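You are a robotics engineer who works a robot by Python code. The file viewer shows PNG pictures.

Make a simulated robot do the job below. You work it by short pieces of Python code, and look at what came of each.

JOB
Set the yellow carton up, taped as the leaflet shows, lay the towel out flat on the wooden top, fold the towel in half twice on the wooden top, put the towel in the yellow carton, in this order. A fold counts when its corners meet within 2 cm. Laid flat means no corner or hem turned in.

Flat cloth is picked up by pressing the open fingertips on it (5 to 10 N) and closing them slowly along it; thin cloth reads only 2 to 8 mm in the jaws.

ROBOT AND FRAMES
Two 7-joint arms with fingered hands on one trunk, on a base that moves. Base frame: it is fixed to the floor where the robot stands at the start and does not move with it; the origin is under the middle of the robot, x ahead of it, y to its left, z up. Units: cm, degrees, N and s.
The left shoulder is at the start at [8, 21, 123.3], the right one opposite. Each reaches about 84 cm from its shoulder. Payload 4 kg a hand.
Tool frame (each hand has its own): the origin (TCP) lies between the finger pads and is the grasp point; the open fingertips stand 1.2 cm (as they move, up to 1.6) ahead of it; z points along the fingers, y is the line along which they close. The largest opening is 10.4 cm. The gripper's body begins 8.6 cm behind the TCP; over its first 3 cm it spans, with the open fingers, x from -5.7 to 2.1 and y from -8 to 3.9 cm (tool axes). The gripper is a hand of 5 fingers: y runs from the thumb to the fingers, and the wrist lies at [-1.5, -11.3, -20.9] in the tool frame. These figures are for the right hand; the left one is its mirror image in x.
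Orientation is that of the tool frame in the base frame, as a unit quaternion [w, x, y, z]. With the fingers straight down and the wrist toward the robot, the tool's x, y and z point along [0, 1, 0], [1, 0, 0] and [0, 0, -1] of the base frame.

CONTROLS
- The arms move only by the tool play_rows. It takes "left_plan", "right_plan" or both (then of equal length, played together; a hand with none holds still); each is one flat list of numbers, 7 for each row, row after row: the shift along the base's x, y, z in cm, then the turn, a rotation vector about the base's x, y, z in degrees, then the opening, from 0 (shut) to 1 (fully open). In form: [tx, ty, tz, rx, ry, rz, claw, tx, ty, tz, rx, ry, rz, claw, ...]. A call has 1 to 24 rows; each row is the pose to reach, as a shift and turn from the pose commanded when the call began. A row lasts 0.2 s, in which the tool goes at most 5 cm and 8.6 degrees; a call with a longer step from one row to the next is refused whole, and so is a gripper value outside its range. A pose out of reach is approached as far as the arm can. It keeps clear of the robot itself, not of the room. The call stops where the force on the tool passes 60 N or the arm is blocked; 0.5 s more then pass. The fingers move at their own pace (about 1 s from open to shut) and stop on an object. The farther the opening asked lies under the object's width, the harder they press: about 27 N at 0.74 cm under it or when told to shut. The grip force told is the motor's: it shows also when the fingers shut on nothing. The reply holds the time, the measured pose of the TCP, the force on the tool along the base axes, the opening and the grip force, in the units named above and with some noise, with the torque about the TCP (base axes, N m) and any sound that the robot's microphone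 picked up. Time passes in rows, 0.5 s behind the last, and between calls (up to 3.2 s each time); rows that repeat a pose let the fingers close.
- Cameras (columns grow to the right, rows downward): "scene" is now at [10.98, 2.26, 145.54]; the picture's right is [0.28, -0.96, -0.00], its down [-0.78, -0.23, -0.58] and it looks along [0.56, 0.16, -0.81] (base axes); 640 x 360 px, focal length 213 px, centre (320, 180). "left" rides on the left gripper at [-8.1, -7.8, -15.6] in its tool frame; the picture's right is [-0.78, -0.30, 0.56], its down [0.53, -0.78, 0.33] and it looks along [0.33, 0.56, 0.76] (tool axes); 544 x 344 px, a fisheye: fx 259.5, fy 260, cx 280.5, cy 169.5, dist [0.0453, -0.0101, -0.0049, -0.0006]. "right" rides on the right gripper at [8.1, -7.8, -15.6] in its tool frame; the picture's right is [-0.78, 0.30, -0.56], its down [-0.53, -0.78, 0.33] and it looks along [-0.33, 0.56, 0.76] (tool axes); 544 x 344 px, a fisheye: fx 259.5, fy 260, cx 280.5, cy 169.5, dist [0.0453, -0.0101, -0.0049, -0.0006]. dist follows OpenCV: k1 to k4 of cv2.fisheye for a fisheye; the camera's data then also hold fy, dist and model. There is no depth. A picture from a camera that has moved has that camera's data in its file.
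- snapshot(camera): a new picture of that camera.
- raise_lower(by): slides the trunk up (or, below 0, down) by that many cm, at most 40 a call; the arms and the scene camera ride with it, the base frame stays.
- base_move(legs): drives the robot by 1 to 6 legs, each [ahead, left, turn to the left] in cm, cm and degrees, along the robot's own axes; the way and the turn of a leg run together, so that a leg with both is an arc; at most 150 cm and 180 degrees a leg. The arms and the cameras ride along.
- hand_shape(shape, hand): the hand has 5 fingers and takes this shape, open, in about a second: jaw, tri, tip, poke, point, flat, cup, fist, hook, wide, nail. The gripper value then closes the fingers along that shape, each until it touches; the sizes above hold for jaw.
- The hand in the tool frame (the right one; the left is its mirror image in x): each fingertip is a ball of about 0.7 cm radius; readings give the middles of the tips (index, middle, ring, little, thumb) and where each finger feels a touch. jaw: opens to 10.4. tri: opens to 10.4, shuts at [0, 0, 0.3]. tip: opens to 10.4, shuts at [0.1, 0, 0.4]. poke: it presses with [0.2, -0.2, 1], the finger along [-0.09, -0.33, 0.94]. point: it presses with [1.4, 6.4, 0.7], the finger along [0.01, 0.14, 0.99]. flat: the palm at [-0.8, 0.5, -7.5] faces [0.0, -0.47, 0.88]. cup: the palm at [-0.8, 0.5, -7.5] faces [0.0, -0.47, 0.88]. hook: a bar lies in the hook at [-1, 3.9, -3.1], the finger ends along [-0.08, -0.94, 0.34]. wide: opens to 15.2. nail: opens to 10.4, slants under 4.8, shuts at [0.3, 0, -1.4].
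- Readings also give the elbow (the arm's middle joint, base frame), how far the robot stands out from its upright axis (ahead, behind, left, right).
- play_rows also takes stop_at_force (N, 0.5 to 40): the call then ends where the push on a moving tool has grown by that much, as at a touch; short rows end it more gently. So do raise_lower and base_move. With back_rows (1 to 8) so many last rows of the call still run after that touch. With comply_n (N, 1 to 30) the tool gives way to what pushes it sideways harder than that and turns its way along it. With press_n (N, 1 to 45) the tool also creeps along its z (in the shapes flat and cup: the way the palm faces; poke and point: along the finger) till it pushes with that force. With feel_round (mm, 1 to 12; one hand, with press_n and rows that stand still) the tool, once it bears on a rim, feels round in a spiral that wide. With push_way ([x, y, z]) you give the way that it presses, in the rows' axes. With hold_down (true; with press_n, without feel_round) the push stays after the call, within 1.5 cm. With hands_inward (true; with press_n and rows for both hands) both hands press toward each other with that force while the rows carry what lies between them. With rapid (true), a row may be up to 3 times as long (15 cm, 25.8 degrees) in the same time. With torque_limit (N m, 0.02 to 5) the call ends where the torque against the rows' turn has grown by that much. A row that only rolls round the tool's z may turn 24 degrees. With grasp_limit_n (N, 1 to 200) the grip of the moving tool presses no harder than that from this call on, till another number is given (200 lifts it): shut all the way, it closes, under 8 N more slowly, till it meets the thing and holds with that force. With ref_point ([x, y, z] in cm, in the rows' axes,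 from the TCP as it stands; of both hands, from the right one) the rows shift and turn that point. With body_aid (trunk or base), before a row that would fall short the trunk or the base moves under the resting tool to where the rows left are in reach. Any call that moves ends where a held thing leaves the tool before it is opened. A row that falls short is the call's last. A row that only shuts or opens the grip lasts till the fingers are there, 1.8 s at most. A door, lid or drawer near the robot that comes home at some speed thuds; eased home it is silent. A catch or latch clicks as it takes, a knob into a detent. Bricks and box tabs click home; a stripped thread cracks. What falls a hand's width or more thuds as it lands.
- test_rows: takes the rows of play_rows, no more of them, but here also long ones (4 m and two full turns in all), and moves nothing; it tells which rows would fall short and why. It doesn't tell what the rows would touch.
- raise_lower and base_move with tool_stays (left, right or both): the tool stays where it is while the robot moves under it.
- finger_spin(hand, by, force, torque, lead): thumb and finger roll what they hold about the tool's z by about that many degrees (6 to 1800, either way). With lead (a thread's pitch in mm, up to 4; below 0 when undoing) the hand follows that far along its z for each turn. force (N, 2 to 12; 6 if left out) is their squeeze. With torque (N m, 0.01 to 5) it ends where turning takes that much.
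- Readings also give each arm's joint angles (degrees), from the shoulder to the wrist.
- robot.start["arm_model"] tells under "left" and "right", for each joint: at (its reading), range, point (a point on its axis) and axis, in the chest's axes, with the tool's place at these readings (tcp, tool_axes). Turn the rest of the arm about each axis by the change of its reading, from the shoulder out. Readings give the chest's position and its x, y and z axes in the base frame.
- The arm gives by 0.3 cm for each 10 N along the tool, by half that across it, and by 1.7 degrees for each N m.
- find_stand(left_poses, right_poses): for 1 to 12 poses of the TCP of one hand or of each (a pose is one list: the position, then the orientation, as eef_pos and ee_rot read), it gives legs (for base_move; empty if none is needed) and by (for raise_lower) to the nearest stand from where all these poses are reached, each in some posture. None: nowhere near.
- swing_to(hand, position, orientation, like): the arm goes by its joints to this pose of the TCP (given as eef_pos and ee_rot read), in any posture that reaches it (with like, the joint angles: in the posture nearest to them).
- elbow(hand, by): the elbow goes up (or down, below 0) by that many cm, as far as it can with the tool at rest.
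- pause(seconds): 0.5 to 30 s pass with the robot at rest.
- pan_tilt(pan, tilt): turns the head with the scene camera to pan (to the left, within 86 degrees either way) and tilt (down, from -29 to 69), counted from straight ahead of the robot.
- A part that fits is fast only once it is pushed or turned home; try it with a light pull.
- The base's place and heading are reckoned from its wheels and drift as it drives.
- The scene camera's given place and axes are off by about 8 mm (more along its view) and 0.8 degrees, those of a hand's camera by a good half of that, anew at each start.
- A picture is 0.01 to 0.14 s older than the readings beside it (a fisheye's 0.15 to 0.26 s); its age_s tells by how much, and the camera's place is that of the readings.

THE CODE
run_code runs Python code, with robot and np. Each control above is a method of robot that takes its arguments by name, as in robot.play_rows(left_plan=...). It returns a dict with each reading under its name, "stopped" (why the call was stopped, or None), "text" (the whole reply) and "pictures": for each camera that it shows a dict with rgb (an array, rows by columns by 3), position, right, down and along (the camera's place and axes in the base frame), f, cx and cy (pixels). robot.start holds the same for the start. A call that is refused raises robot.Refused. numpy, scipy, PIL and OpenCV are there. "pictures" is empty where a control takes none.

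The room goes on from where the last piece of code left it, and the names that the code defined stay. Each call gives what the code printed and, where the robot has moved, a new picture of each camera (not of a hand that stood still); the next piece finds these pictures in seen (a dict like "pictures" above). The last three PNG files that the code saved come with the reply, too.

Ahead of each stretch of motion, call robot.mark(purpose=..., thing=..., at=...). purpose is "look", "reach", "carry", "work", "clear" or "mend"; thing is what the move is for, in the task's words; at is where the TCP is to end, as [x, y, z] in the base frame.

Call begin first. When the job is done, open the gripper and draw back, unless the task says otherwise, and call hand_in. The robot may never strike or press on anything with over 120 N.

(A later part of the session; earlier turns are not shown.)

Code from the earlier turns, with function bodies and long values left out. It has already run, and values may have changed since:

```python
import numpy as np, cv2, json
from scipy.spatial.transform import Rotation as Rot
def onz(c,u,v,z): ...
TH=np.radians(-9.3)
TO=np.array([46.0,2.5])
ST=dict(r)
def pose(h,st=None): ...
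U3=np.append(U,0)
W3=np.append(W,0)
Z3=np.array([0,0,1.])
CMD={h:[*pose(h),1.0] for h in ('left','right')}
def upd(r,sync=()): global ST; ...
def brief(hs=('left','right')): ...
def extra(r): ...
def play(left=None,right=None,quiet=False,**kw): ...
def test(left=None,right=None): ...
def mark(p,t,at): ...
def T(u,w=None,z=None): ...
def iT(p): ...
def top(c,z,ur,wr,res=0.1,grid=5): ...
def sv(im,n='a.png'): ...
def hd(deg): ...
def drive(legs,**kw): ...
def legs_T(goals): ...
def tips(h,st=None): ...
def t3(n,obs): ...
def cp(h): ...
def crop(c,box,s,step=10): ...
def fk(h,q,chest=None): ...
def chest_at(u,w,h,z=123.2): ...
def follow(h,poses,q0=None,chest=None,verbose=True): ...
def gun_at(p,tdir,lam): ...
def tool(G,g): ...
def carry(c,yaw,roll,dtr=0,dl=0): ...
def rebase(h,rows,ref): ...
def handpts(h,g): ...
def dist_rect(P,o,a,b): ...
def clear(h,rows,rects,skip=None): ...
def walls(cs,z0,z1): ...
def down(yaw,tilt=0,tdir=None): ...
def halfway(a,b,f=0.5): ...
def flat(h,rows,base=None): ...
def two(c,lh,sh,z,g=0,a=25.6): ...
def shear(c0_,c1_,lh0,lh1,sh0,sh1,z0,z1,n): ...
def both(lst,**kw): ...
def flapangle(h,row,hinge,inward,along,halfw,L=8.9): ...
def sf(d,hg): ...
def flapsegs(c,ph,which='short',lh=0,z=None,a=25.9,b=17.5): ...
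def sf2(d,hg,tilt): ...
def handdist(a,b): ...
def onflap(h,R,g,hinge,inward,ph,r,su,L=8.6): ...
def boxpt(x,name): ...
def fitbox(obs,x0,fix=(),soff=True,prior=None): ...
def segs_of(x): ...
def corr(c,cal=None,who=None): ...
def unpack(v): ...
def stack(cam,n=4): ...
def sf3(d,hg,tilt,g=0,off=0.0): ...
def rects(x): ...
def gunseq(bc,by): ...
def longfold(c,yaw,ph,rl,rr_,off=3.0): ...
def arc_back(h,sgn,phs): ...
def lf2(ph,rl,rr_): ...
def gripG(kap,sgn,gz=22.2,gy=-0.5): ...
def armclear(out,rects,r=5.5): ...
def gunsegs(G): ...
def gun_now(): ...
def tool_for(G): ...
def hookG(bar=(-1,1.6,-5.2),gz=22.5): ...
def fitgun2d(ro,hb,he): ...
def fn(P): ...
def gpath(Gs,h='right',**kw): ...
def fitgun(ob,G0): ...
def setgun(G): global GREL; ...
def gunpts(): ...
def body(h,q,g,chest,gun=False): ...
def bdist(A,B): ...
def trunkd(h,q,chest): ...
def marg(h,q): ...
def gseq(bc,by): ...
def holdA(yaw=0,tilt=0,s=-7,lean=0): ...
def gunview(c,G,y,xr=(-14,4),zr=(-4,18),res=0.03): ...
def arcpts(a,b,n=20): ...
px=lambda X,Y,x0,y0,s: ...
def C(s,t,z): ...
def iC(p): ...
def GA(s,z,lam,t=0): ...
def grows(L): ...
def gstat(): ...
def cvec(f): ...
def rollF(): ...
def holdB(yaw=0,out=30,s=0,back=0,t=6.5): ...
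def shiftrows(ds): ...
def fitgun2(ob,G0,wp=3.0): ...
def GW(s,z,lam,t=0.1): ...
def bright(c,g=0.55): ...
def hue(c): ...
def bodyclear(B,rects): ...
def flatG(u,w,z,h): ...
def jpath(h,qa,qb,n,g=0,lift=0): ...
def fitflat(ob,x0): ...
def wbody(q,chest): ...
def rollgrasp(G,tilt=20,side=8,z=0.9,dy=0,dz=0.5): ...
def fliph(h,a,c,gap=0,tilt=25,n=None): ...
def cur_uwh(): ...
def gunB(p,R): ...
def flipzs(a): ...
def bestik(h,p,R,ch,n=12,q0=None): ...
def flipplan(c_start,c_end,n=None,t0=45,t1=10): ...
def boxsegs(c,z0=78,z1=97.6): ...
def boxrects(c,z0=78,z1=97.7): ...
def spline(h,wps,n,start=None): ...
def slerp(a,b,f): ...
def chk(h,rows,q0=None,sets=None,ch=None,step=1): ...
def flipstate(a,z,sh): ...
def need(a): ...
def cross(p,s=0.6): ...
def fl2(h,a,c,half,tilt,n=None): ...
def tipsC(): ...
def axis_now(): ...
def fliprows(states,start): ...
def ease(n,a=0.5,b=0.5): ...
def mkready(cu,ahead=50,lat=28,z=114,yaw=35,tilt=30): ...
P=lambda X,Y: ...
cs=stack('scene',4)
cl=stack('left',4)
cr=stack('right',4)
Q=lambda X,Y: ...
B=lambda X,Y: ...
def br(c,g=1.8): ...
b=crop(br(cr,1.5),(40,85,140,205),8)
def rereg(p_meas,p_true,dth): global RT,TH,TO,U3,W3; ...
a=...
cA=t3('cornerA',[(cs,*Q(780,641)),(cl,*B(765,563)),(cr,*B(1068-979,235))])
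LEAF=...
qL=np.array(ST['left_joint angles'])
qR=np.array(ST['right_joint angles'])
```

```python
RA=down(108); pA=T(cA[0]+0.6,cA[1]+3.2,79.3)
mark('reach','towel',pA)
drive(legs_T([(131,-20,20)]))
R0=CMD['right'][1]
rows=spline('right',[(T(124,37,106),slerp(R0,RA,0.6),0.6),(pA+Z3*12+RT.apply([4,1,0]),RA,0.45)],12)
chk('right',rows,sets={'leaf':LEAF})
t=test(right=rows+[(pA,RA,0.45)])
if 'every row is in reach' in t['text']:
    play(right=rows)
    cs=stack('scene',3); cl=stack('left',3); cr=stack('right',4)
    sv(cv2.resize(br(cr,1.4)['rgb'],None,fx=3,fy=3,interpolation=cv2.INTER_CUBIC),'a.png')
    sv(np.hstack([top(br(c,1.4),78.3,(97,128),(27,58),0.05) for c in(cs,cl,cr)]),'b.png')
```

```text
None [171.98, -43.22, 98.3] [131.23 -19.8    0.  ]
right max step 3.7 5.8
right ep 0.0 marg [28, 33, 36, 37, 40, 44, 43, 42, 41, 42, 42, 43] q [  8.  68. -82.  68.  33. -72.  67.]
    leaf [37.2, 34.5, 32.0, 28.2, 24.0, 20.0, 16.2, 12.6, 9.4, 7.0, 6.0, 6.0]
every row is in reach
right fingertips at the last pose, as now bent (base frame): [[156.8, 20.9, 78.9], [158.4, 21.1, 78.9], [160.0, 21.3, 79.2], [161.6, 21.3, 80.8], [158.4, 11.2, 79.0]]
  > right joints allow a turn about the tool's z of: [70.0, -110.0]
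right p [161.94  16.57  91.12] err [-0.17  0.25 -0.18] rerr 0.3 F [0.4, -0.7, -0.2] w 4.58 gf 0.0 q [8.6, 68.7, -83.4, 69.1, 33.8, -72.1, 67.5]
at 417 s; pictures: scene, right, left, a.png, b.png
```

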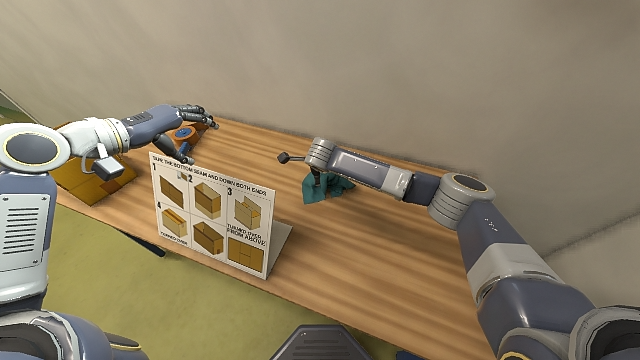

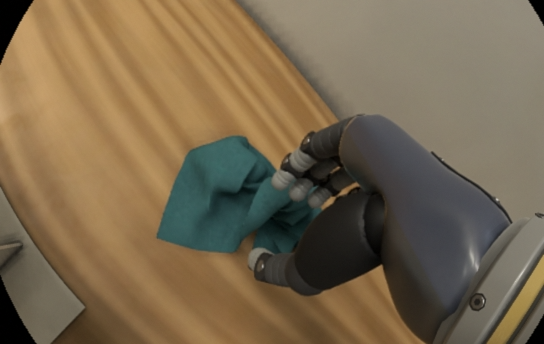

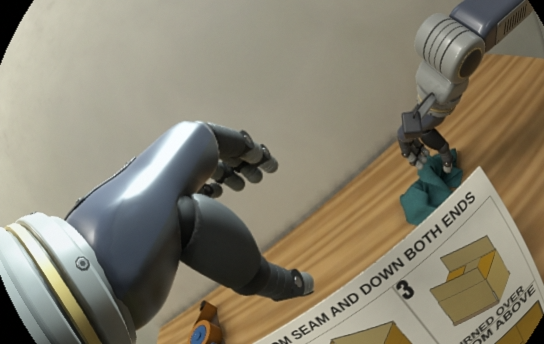

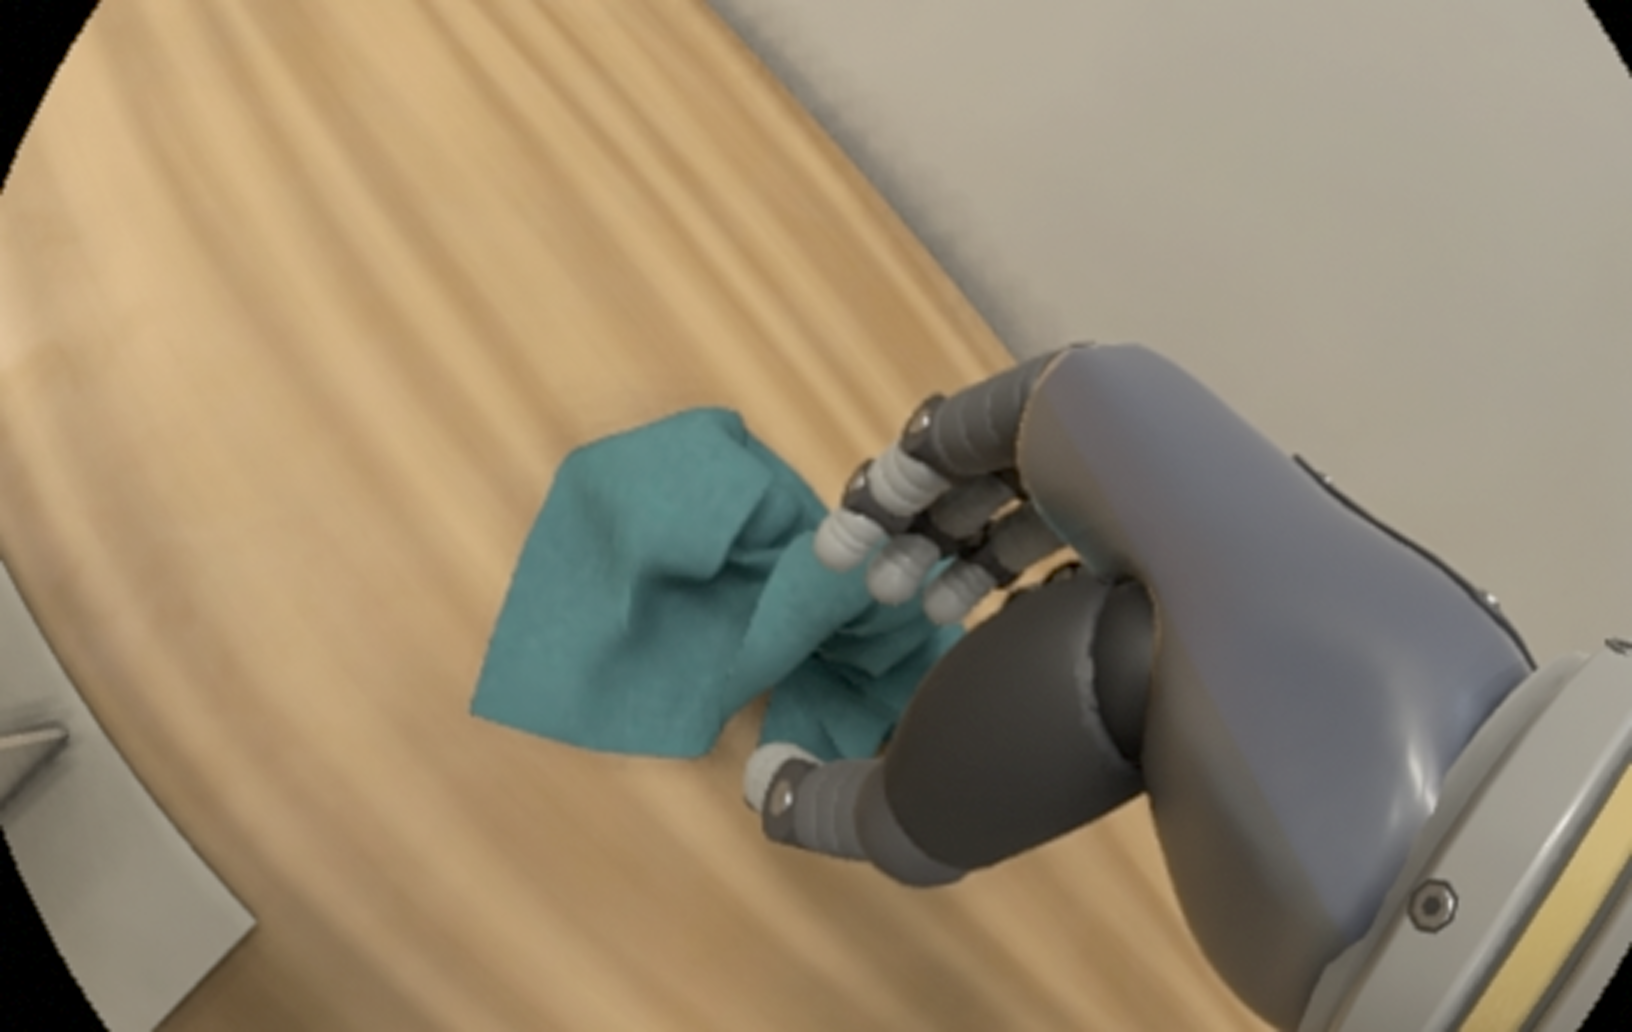

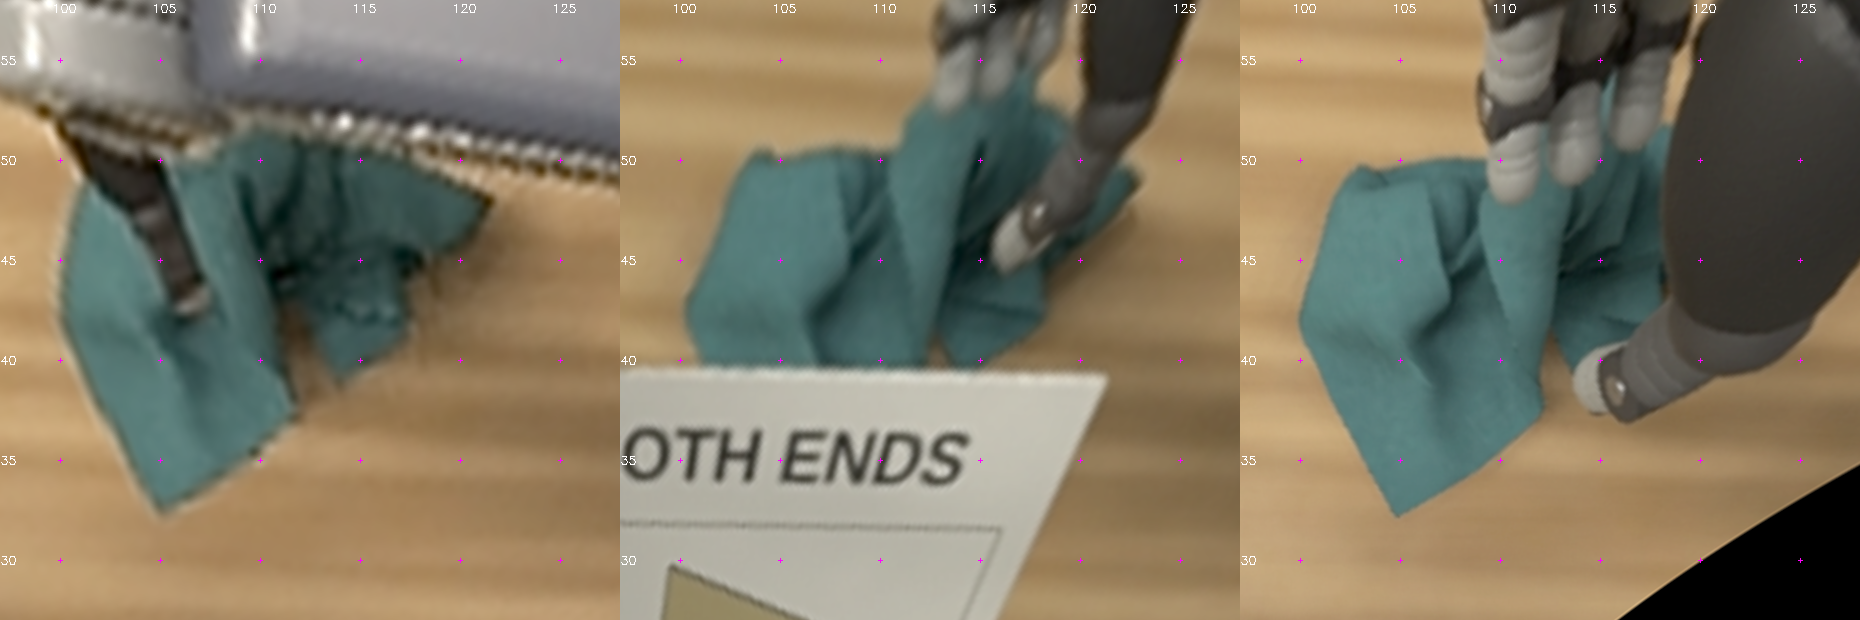

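```python
g=0.38
pA=T(104.65,35.65,79.9)
mark('reach','towel',pA)
rows=spline('right',[(pA+Z3*4+RT.apply([0.7,0.2,0]),RA,g),(pA+Z3*0.3,RA,g)],6)
r=play(right=rows)
print(r['right_fingertips'],[iT(x).round(1).tolist() for x in tips('right')] )
r=play(right=[tuple(CMD['right'])]*5,press_n=7)
print(r['right_fingertips'],[iT(x).round(1).tolist() for x in tips('right')] )
cr=stack('right',2); sv(crop(br(cr,1.4),(190,110,380,320),5),'a.png')
```

```text
right max step 2.6 0.0
  > right joints allow a turn about the tool's z of: [40.0, -40.0]
right p [156.96  16.45  80.34] err [-0.13  0.01  0.14] rerr 0.3 F [0.3, -0.9, 1.1] w 4.1 gf 0.0 q [-6.2, 61.5, -86.2, 46.4, 29.1, -57.2, 73.1]
[[0.54, 2.72, 0.33], [-1.12, 2.69, 0.41], [-2.71, 2.79, 0.03], [-4.27, 2.96, -1.19], [-0.05, -2.81, 0.28]] [[103.2, 38.1, 80.0], [104.7, 38.5, 79.9], [106.2, 39.1, 80.3], [107.6, 39.8, 81.5], [105.4, 33.0, 80.1]]
  > left_mean force: [-0.12, 0.08, -0.3]
  > right_mean force: [0.15, 0.1, 1.3]
  > right joints allow a turn about the tool's z of: [40.0, -40.0]
right p [157.07  16.4   79.18] err [0. 0. 0.] rerr 0.0 F [0.7, -0.6, 7.5] w 4.1 gf 0.1 q [-7.2, 60.6, -86.0, 44.0, 28.5, -55.3, 73.3]
[[0.54, 2.72, 0.33], [-1.12, 2.69, 0.41], [-2.71, 2.79, 0.03], [-4.27, 2.96, -1.19], [-0.05, -2.81, 0.28]] [[103.3, 38.0, 78.9], [104.9, 38.5, 78.8], [106.3, 39.1, 79.2], [107.8, 39.7, 80.4], [105.6, 33.0, 78.9]]
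at 420 s; pictures: scene, right, a.png
```

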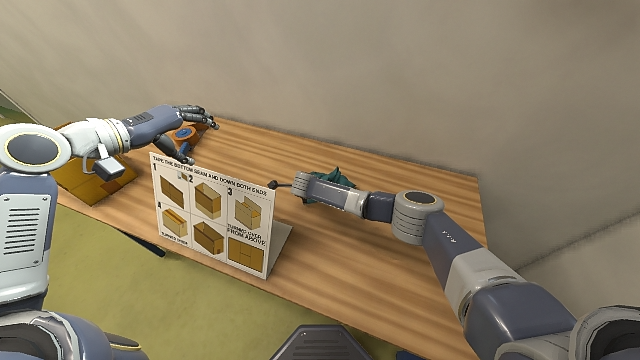

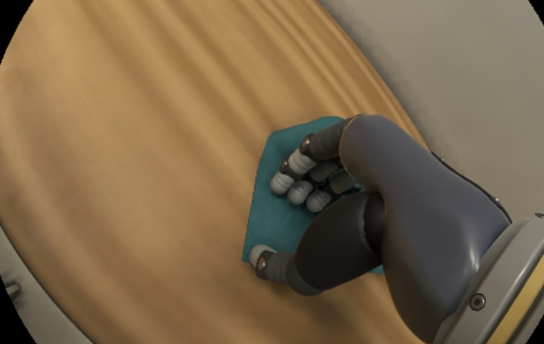

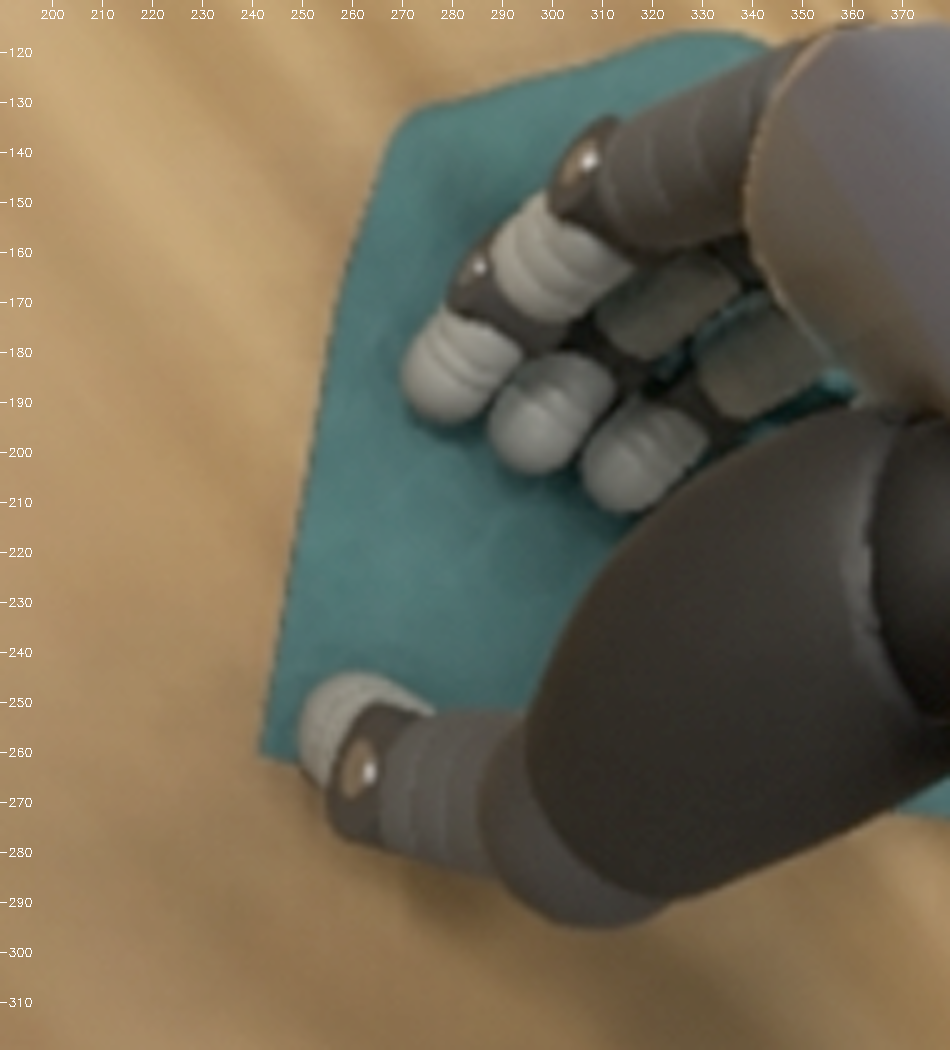

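```python
mark('work','towel',CMD['right'][0])
p,R,_=CMD['right']
r=play(right=[(p,R,g_) for g_ in (0.33,0.27,0.21,0.15,0.09,0.03,0,0)],press_n=7)
print(r['right_fingertips'],r.get('right_touch'))
cr=stack('right',2); sv(crop(br(cr,1.4),(190,110,380,320),5),'a.png')
```

```text
> left_mean force: [-0.12, -0.04, -0.08]
  > right_mean force: [0.39, 0.59, 6.73]
  > right joints allow a turn about the tool's z of: [40.0, -40.0]
  > stops so far: 1, the hardest at 80 N
  > stopped in row 7 (right hand): the force on the tool passed its limit at 80 N (the readings are from after the stop); the commanded pose is now the measured one
STOPPED stopped in row 7 (right hand): the force on the tool passed its limit at 80 N (the readings are from after the stop); the commanded pose is now the measured one
right p [156.98  16.47  79.35] err [0. 0. 0.] rerr 0.0 F [0.4, -0.3, 0.1] w 0.79 gf 26.9 q [-6.8, 60.6, -85.9, 44.8, 28.1, -55.7, 73.4]
[[0.61, 1.24, 0.43], [-1.07, 0.98, 0.18], [-2.72, 0.74, 0.03], [-4.22, 0.9, -1.23], [0.08, 0.06, -0.16]] None
at 424 s; hardest force stop 80 N; pictures: scene, right, a.png
```

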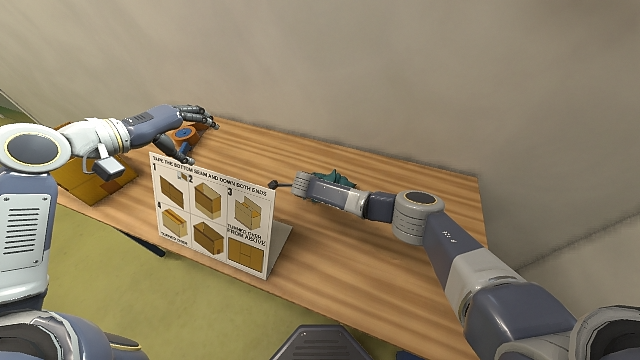

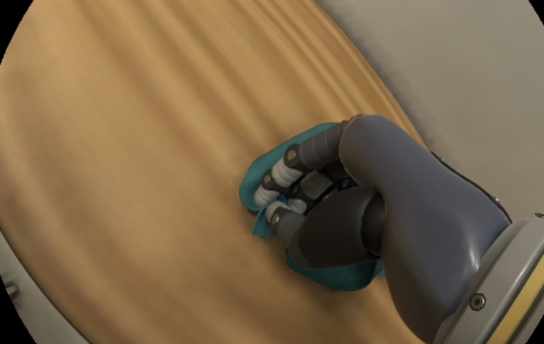

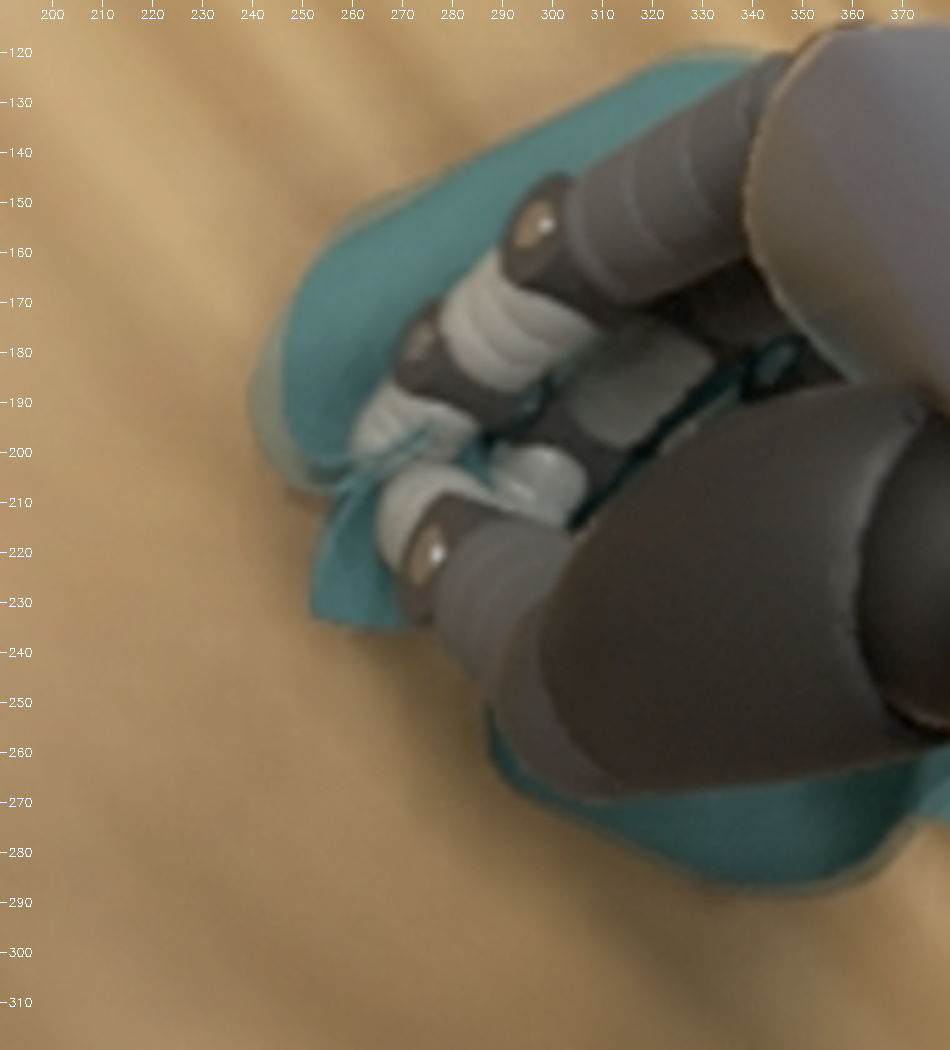

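```python
print(r['text'])
c1=stack('right',1); c2=stack('right',1); cs=stack('scene',2)
print(np.abs(c1['rgb'].astype(int)-c2['rgb']).mean())
sv(np.hstack([crop(br(c,1.4),(190,100,400,320),4) for c in(c1,c2)]),'a.png'); sv(crop(br(cs,1.3),(250,140,400,240),8),'b.png')
```

```text
t: 423.2
left_eef_pos: [137.01, 2.35, 115.24]
left_ee_rot: [0.054, 0.222, 0.94, 0.253]
left_contact_force: [0.1, 1.2, -0.2]
left_mean force: [-0.12, -0.04, -0.08]
left_wrist_torque: [-0.02, -0.04, 0.03]
left_gripper_width: 8.33
left_grip_force: 0.1
left_shape: jaw
left_fingertips: [[-0.6, 4.78, 0.46], [1.04, 4.93, 0.35], [2.72, 4.87, 0.02], [4.21, 4.64, -1.44], [0.05, -4.86, 0.31]]
left_joint angles: [76.6, 61.0, -53.1, 106.7, 89.2, -66.6, -19.9]
left_elbow: [123.97, -37.63, 108.18]
right_eef_pos: [156.98, 16.47, 79.35]
right_ee_rot: [0.001, -0.058, 0.998, 0.002]
right_contact_force: [0.4, -0.3, 0.1]
right_mean force: [0.39, 0.59, 6.73]
right_wrist_torque: [0.05, -0.04, -0.01]
right_gripper_width: 0.79
right_grip_force: 26.9
right_shape: jaw
right_fingertips: [[0.61, 1.24, 0.43], [-1.07, 0.98, 0.18], [-2.72, 0.74, 0.03], [-4.22, 0.9, -1.23], [0.08, 0.06, -0.16]]
right_joint angles: [-6.8, 60.6, -85.9, 44.8, 28.1, -55.7, 73.4]
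right_elbow: [186.61, -6.59, 108.32]
right joints allow a turn about the tool's z of: [40.0, -40.0]
trunk travel left (down, up): [-61.1, 22.9]
robot x, y, heading: [171.97, -43.22, 98.3]
stands out: [66.3, 27.0, 53.2, 28.0]
chest position: [171.5, -43.05, 123.59]
chest axes: [[-0.1466, 0.9892, -0.0024], [-0.9892, -0.1466, -0.0015], [-0.0018, 0.0022, 1.0]]
head pan, tilt: [-0.1, 50.0]
stops so far: 1, the hardest at 80 N
stopped in row 7 (right hand): the force on the tool passed its limit at 80 N (the readings are from after the stop); the commanded pose is now the measured one
1.887000185248518
at 425 s; pictures: a.png, b.png
```

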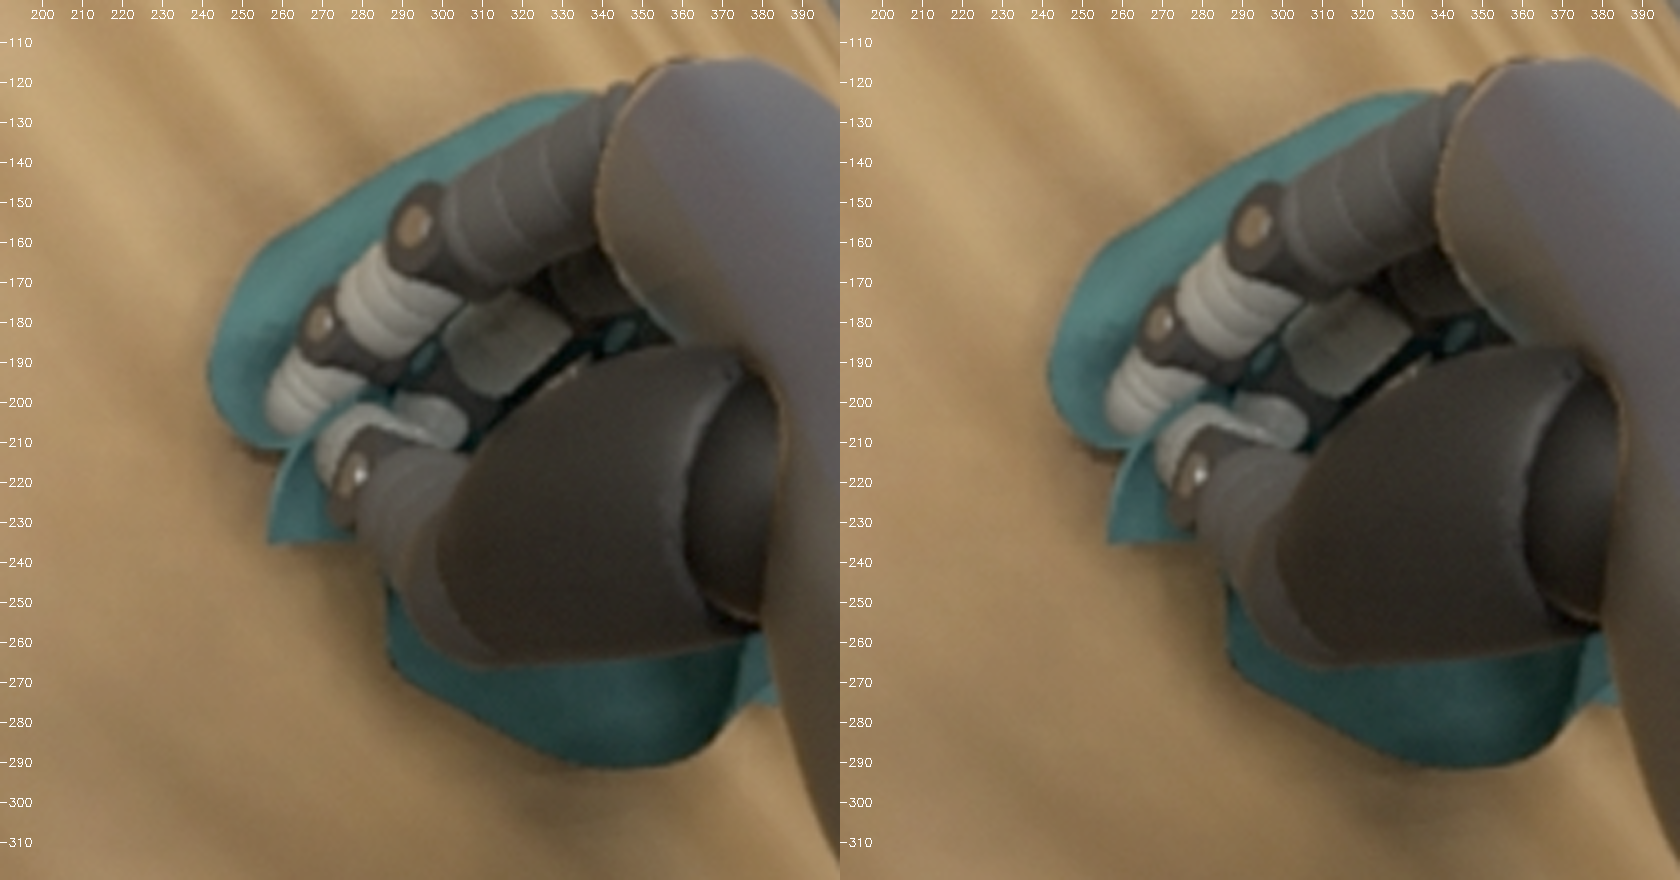

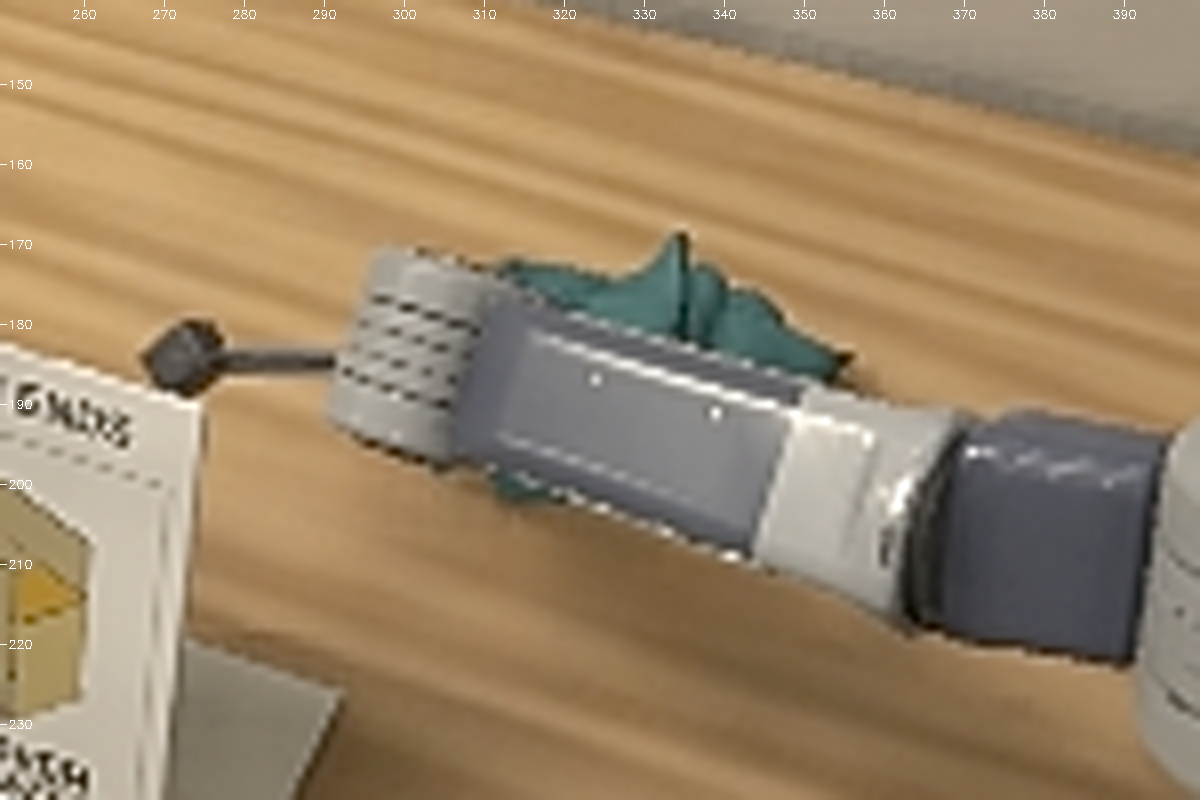

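```python
CMD['right'][2]=0.0
cu=cur_uwh(); ah=hd(90+cu[2]); rt=hd(cu[2]); b0=np.array([cu[0],cu[1],0])
pe=T(b0+ah*52+rt*9+Z3*120); Re=down(125+cu[2],30,305+cu[2]); print(iT(pe))
p,R,_=CMD['right']
rows=spline('right',[(p+Z3*5+RT.apply([0.8,1.0,0]),R,0),(T(111,38,98),slerp(R,Re,0.4),0),(pe,Re,0)],20)
chk('right',rows,sets={'leaf':LEAF},step=2)
t=test(right=rows)
if 'every row is in reach' in t['text']:
    mark('carry','towel',pe)
    r=play(right=rows)
```

```text
[121.98  32.16 120.  ]
right max step 2.4 3.9
right ep 0.0 marg [43, 51, 51, 51, 54, 53, 47, 41, 37, 34] q [ 53.  81. -64. 113.  65. -56.  26.]
    leaf [4.1, 4.6, 5.8, 5.9, 8.7, 12.7, 17.2, 21.0, 22.5, 24.6]
every row is in reach
right fingertips at the last pose, as now bent (base frame): [[171.9, 9.3, 120.1], [173.4, 11.2, 120.1], [175.1, 11.8, 120.2], [176.5, 12.4, 121.2], [173.2, 9.7, 120.3]]
  > right joints allow a turn about the tool's z of: [40.0, -40.0]
  > stops so far: 2, the hardest at 90 N
  > stopped in row 2 (right hand): the force on the tool passed its limit at 90 N (the readings are from after the stop); the commanded pose is now the measured one
STOPPED stopped in row 2 (right hand): the force on the tool passed its limit at 90 N (the readings are from after the stop); the commanded pose is now the measured one
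right p [157.09  16.47  79.44] err [0. 0. 0.] rerr 0.0 F [-0.7, -0.3, 0.3] w 0.23 gf 27.2 q [-6.7, 60.6, -85.9, 44.8, 28.0, -55.7, 73.3]
at 425 s; hardest force stop 90 N; pictures: scene
```

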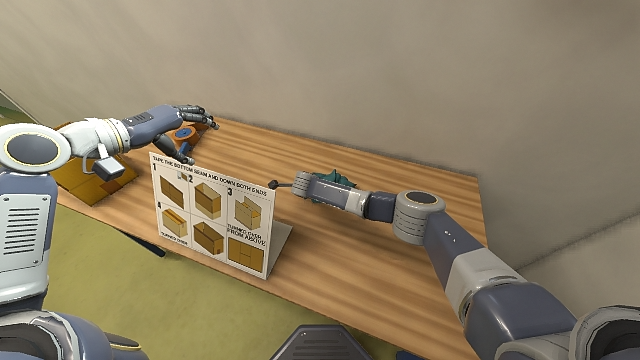

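```python
print(r['text'])
c1=stack('right',1); c2=stack('right',1)
sv(np.hstack([crop(br(c,1.4),(220,150,340,270),7) for c in(c1,c2)]),'a.png')
print([iT(x).round(2).tolist() for x in tips('right')])
```

```text
t: 425.4
left_eef_pos: [137.03, 2.35, 115.26]
left_ee_rot: [0.054, 0.222, 0.94, 0.253]
left_contact_force: [0.7, 0.2, -0.2]
left_wrist_torque: [-0.01, -0.04, 0.01]
left_gripper_width: 8.33
left_grip_force: 0.0
left_shape: jaw
left_fingertips: [[-0.6, 4.78, 0.46], [1.04, 4.93, 0.35], [2.72, 4.87, 0.02], [4.21, 4.64, -1.44], [0.05, -4.86, 0.31]]
left_joint angles: [76.7, 61.0, -53.1, 106.8, 89.2, -66.6, -19.9]
left_elbow: [123.97, -37.63, 108.18]
right_eef_pos: [157.09, 16.47, 79.44]
right_ee_rot: [0.002, -0.057, 0.998, 0.003]
right_contact_force: [-0.7, -0.3, 0.3]
right_wrist_torque: [0.03, 0.03, -0.01]
right_gripper_width: 0.23
right_grip_force: 27.2
right_shape: jaw
right_fingertips: [[1.32, 0.75, 0.3], [-1.04, 1.2, 0.52], [-2.72, 0.4, 0.1], [-4.22, 0.61, -1.22], [0.12, 0.55, -0.19]]
right_joint angles: [-6.7, 60.6, -85.9, 44.8, 28.0, -55.7, 73.3]
right_elbow: [186.52, -6.57, 108.76]
right joints allow a turn about the tool's z of: [40.0, -40.0]
trunk travel left (down, up): [-61.1, 22.9]
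robot x, y, heading: [171.97, -43.22, 98.3]
stands out: [66.3, 27.0, 53.2, 28.0]
chest position: [171.51, -43.03, 123.6]
chest axes: [[-0.1465, 0.9892, -0.0026], [-0.9892, -0.1465, -0.0014], [-0.0017, 0.0024, 1.0]]
head pan, tilt: [-0.1, 50.0]
stops so far: 2, the hardest at 90 N
stopped in row 2 (right hand): the force on the tool passed its limit at 90 N (the readings are from after the stop); the commanded pose is now the measured one
[[103.15, 35.98, 79.14], [105.26, 37.15, 78.93], [107.1, 36.91, 79.35], [108.46, 37.56, 80.68], [104.35, 36.16, 79.63]]
at 425 s; pictures: a.png
```

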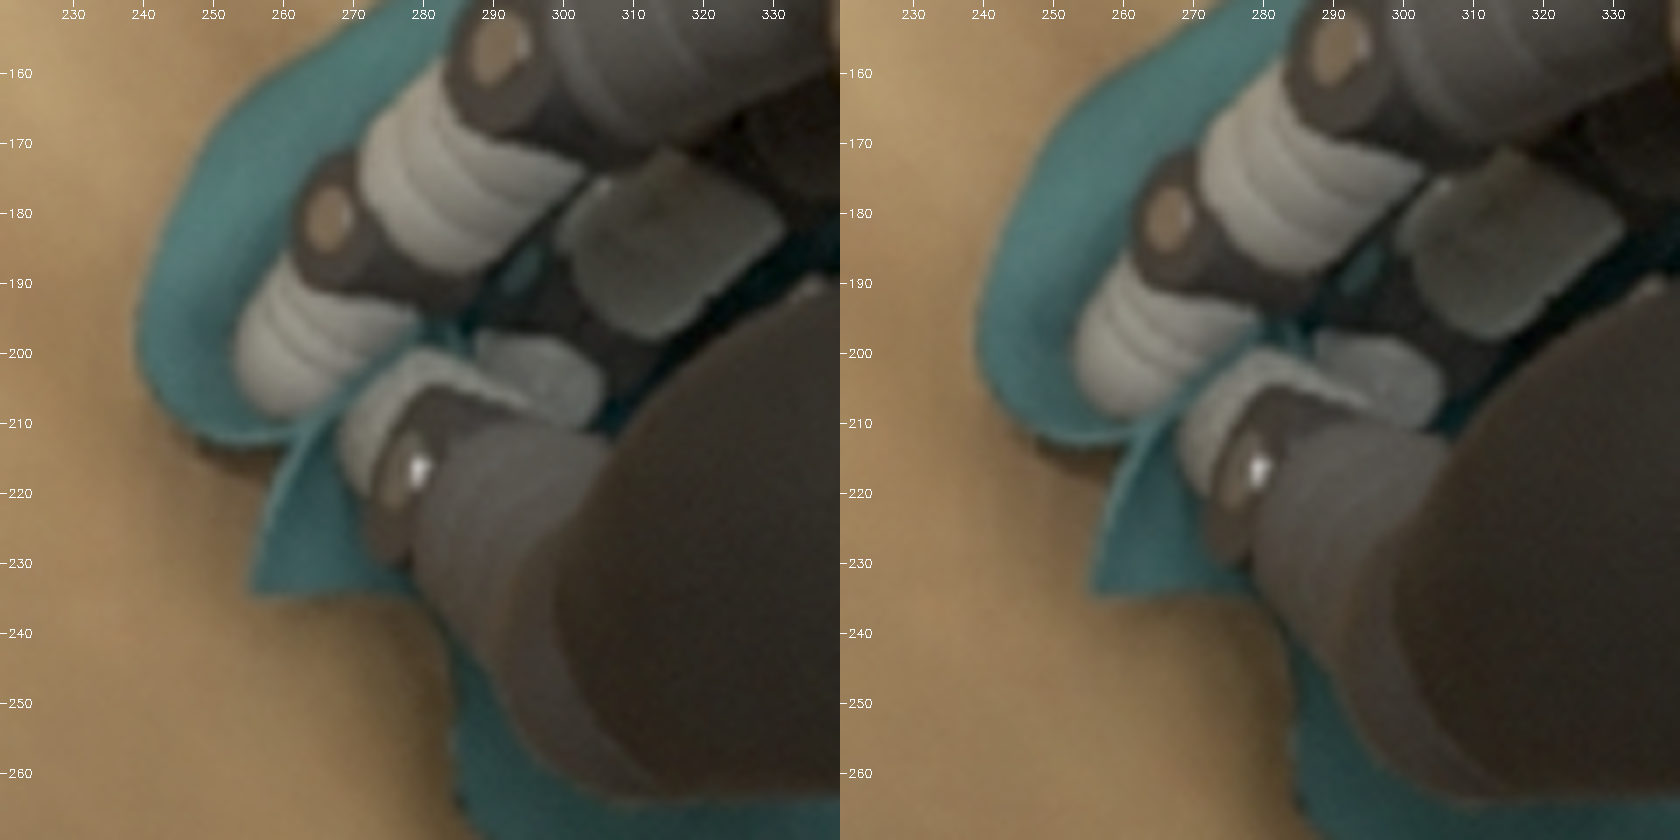

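```python
mark('mend','towel',pose('right')[0]+Z3*6)
r=robot.raise_lower(by=6); upd(r,('left','right')); extra(r); print(r['stopped']); brief()
print(r['right_fingertips'])
c1=stack('right',2); sv(crop(br(c1,1.4),(180,100,400,330),4),'a.png')
```

```text
> stops so far: 2, the hardest at 90 N
None
left p [136.99   2.43 121.3 ] err [0. 0. 0.] rerr 0.0 F [-0.3, -0.8, 0.2] w 8.33 gf 0.0 q [76.8, 61.0, -53.1, 106.8, 89.2, -66.6, -19.9]
right p [157.15  16.55  85.39] err [0. 0. 0.] rerr 0.0 F [-0.1, -0.6, 0.4] w 0.23 gf 26.9 q [-6.8, 60.6, -85.8, 44.7, 28.1, -55.6, 73.3]
[[1.32, 0.75, 0.3], [-1.04, 1.2, 0.52], [-2.65, 0.39, -0.05], [-4.22, 0.61, -1.22], [0.12, 0.55, -0.19]]
at 427 s; pictures: scene, right, left, a.png
```

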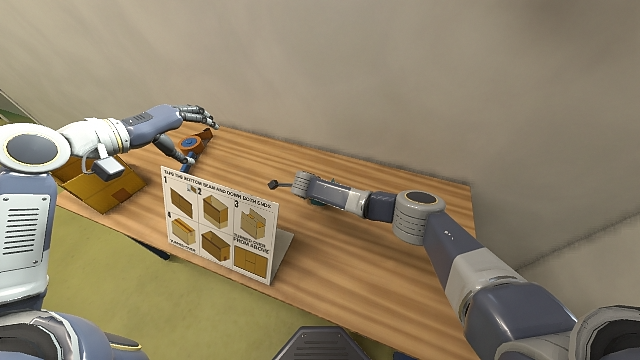

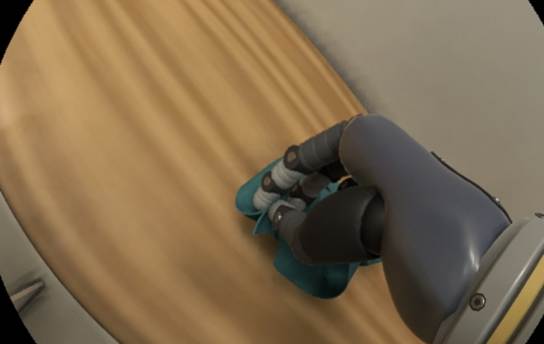

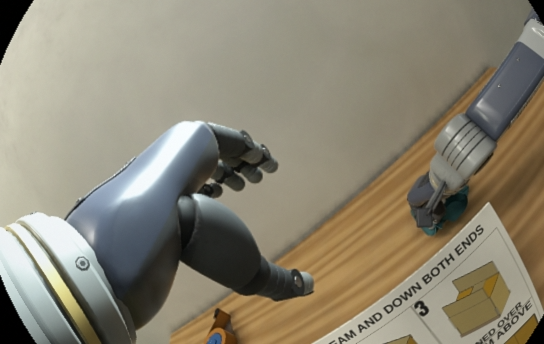

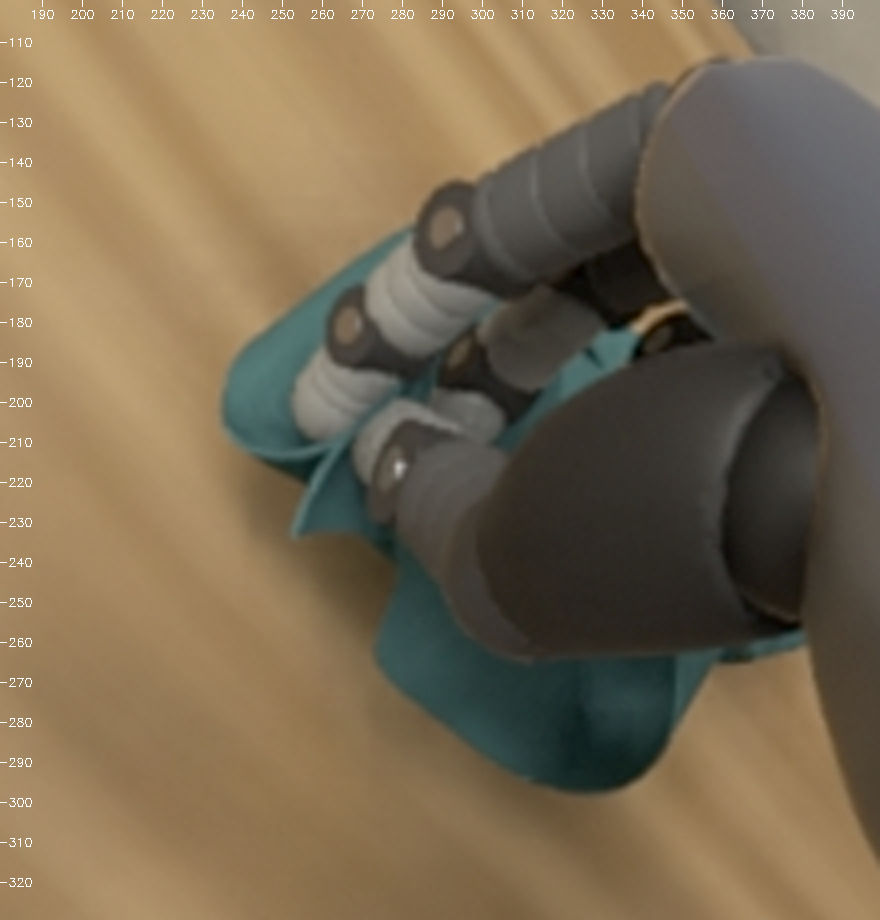

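```python
p,R,_=CMD['right']
pe=T(b0+ah*52+rt*9+Z3*121)
rows=spline('right',[(T(111,38,99),slerp(R,Re,0.4),0),(pe,Re,0)],16)
chk('right',rows,sets={'leaf':LEAF},step=2)
mark('carry','towel',pe)
r=play(right=rows,grasp_limit_n=12)
print(r['right_fingertips'])
```

```text
right max step 2.8 3.4
right ep 0.0 marg [47, 58, 59, 58, 52, 43, 37, 32] q [ 57.  80. -76. 115.  58. -46.  31.]
    leaf [4.1, 4.8, 6.9, 11.0, 15.8, 21.0, 22.7, 25.1]
  > right joints allow a turn about the tool's z of: [140.0, -10.0]
  > stops so far: 2, the hardest at 90 N
right p [173.28   9.54 120.98] err [-0.09  0.01 -0.02] rerr 0.2 F [-0.4, 0.1, 0.0] w 0.0 gf 12.3 q [59.9, 87.4, -78.8, 116.5, 60.7, -40.1, 34.5]
[[0.95, 0.72, 0.42], [-1.22, 1.08, 0.46], [-2.68, 0.16, 0.16], [-4.33, 0.33, -1.17], [-0.24, 0.39, -0.05]]
at 431 s; pictures: scene, right
```

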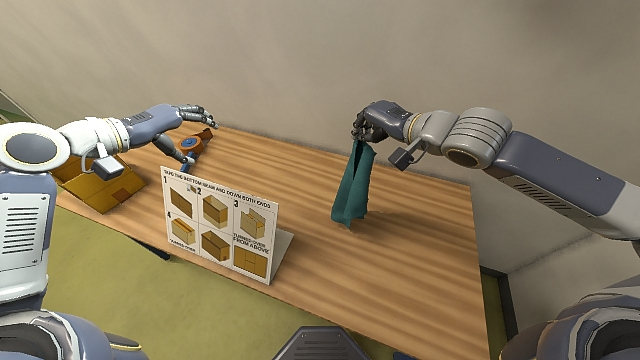

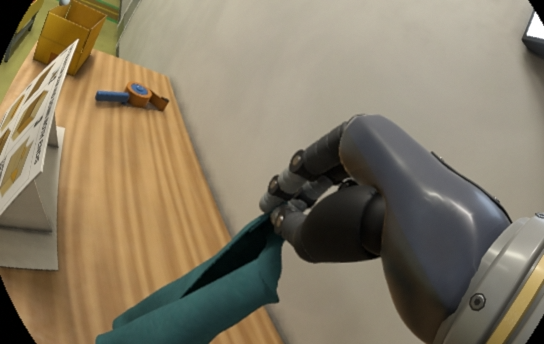

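```python
mark('carry','towel',T(143,31,121))
drive(legs_T([(134.5,-21,0)]))
```

```text
> stops so far: 2, the hardest at 90 N
None [174.89, -45.09, 79.0] [134.45 -21.04   0.  ]
at 433 s; pictures: scene, right, left
```

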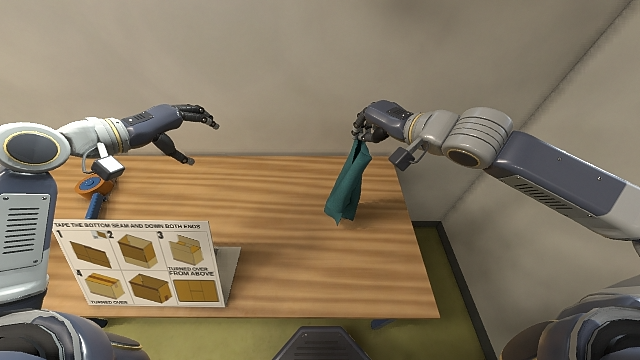

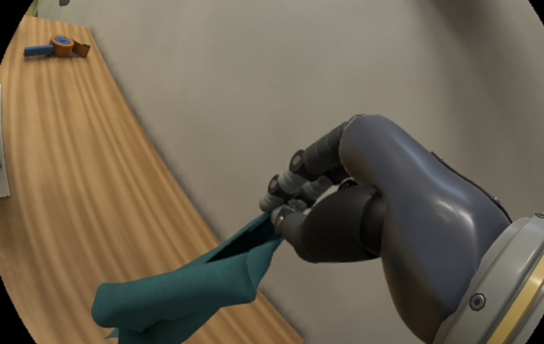

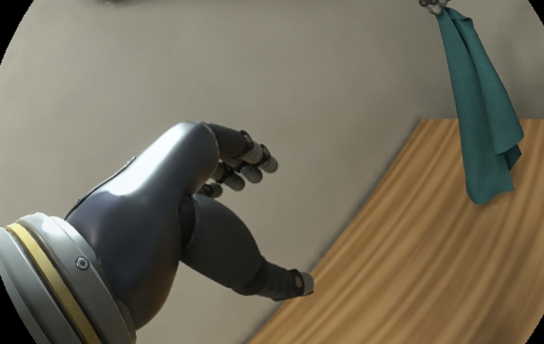

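```python
c1=stack('scene',1)
cs=stack('scene',3); cl=stack('left',3); cr=stack('right',3)
print(np.abs(c1['rgb'].astype(int)-cs['rgb']).mean(), cur_uwh(), iT(pose('right')[0]), iT(pose('left')[0]))
def tmask(c):
    x=c['rgb'].astype(float); return (x[...,1]>x[...,0]*1.25+4)&(x[...,2]>x[...,0]*1.15+3)&(x[...,1]>x[...,2]*0.9)
def tbox(c,m=12):
    import scipy.ndimage as nd
    k=nd.binary_opening(tmask(c)); l,n=nd.label(k)
    if n==0: return None
    s=nd.sum(k,l,range(1,n+1)); k=np.isin(l,1+np.where(s>0.1*s.max())[0]); ys,xs=np.where(k); H,W=k.shape
    return max(xs.min()-m,0),max(ys.min()-m,0),min(xs.max()+m,W),min(ys.max()+m,H)
def tview(cs_,H=1000,g=1.6,name='a.png',m=12,Wmax=1990):
    ims=[]; bs=[tbox(c,m) for c in cs_]
    ss=[H/(b[3]-b[1]) for b in bs]; W=sum((b[2]-b[0])*s for b,s in zip(bs,ss)); k=min(1,Wmax/W); x=0; info=[]
    for c,b,s in zip(cs_,bs,ss):
        s=np.floor(s*k*4)/4; im=crop(br(c,g),b,s); im=np.pad(im,((0,max(0,H-im.shape[0])),(0,0),(0,0)))[:H]; ims.append(im); info.append((c,b,s,x)); x+=im.shape[1]
    sv(np.hstack(ims),name); print([(i[0]['who'],[int(v) for v in i[1]],i[2],i[3]) for i in info]); return info
def pk(info,X,Y):
    c,b,s,x=[i for i in info if i[3]<=X][-1]; return (c,*px(X-x,Y,b[0],b[1],s))
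V=tview([cs,cl])
```

```text
0.7206770833333334 [134.45 -21.04   0.6 ] [143.01  30.95 121.04] [106.26  28.83 121.31]
[('scene', [321, 128, 385, 234], np.float64(9.25), 0), ('left', [424, 0, 539, 208], np.float64(4.75), 592)]
at 437 s; pictures: a.png
```

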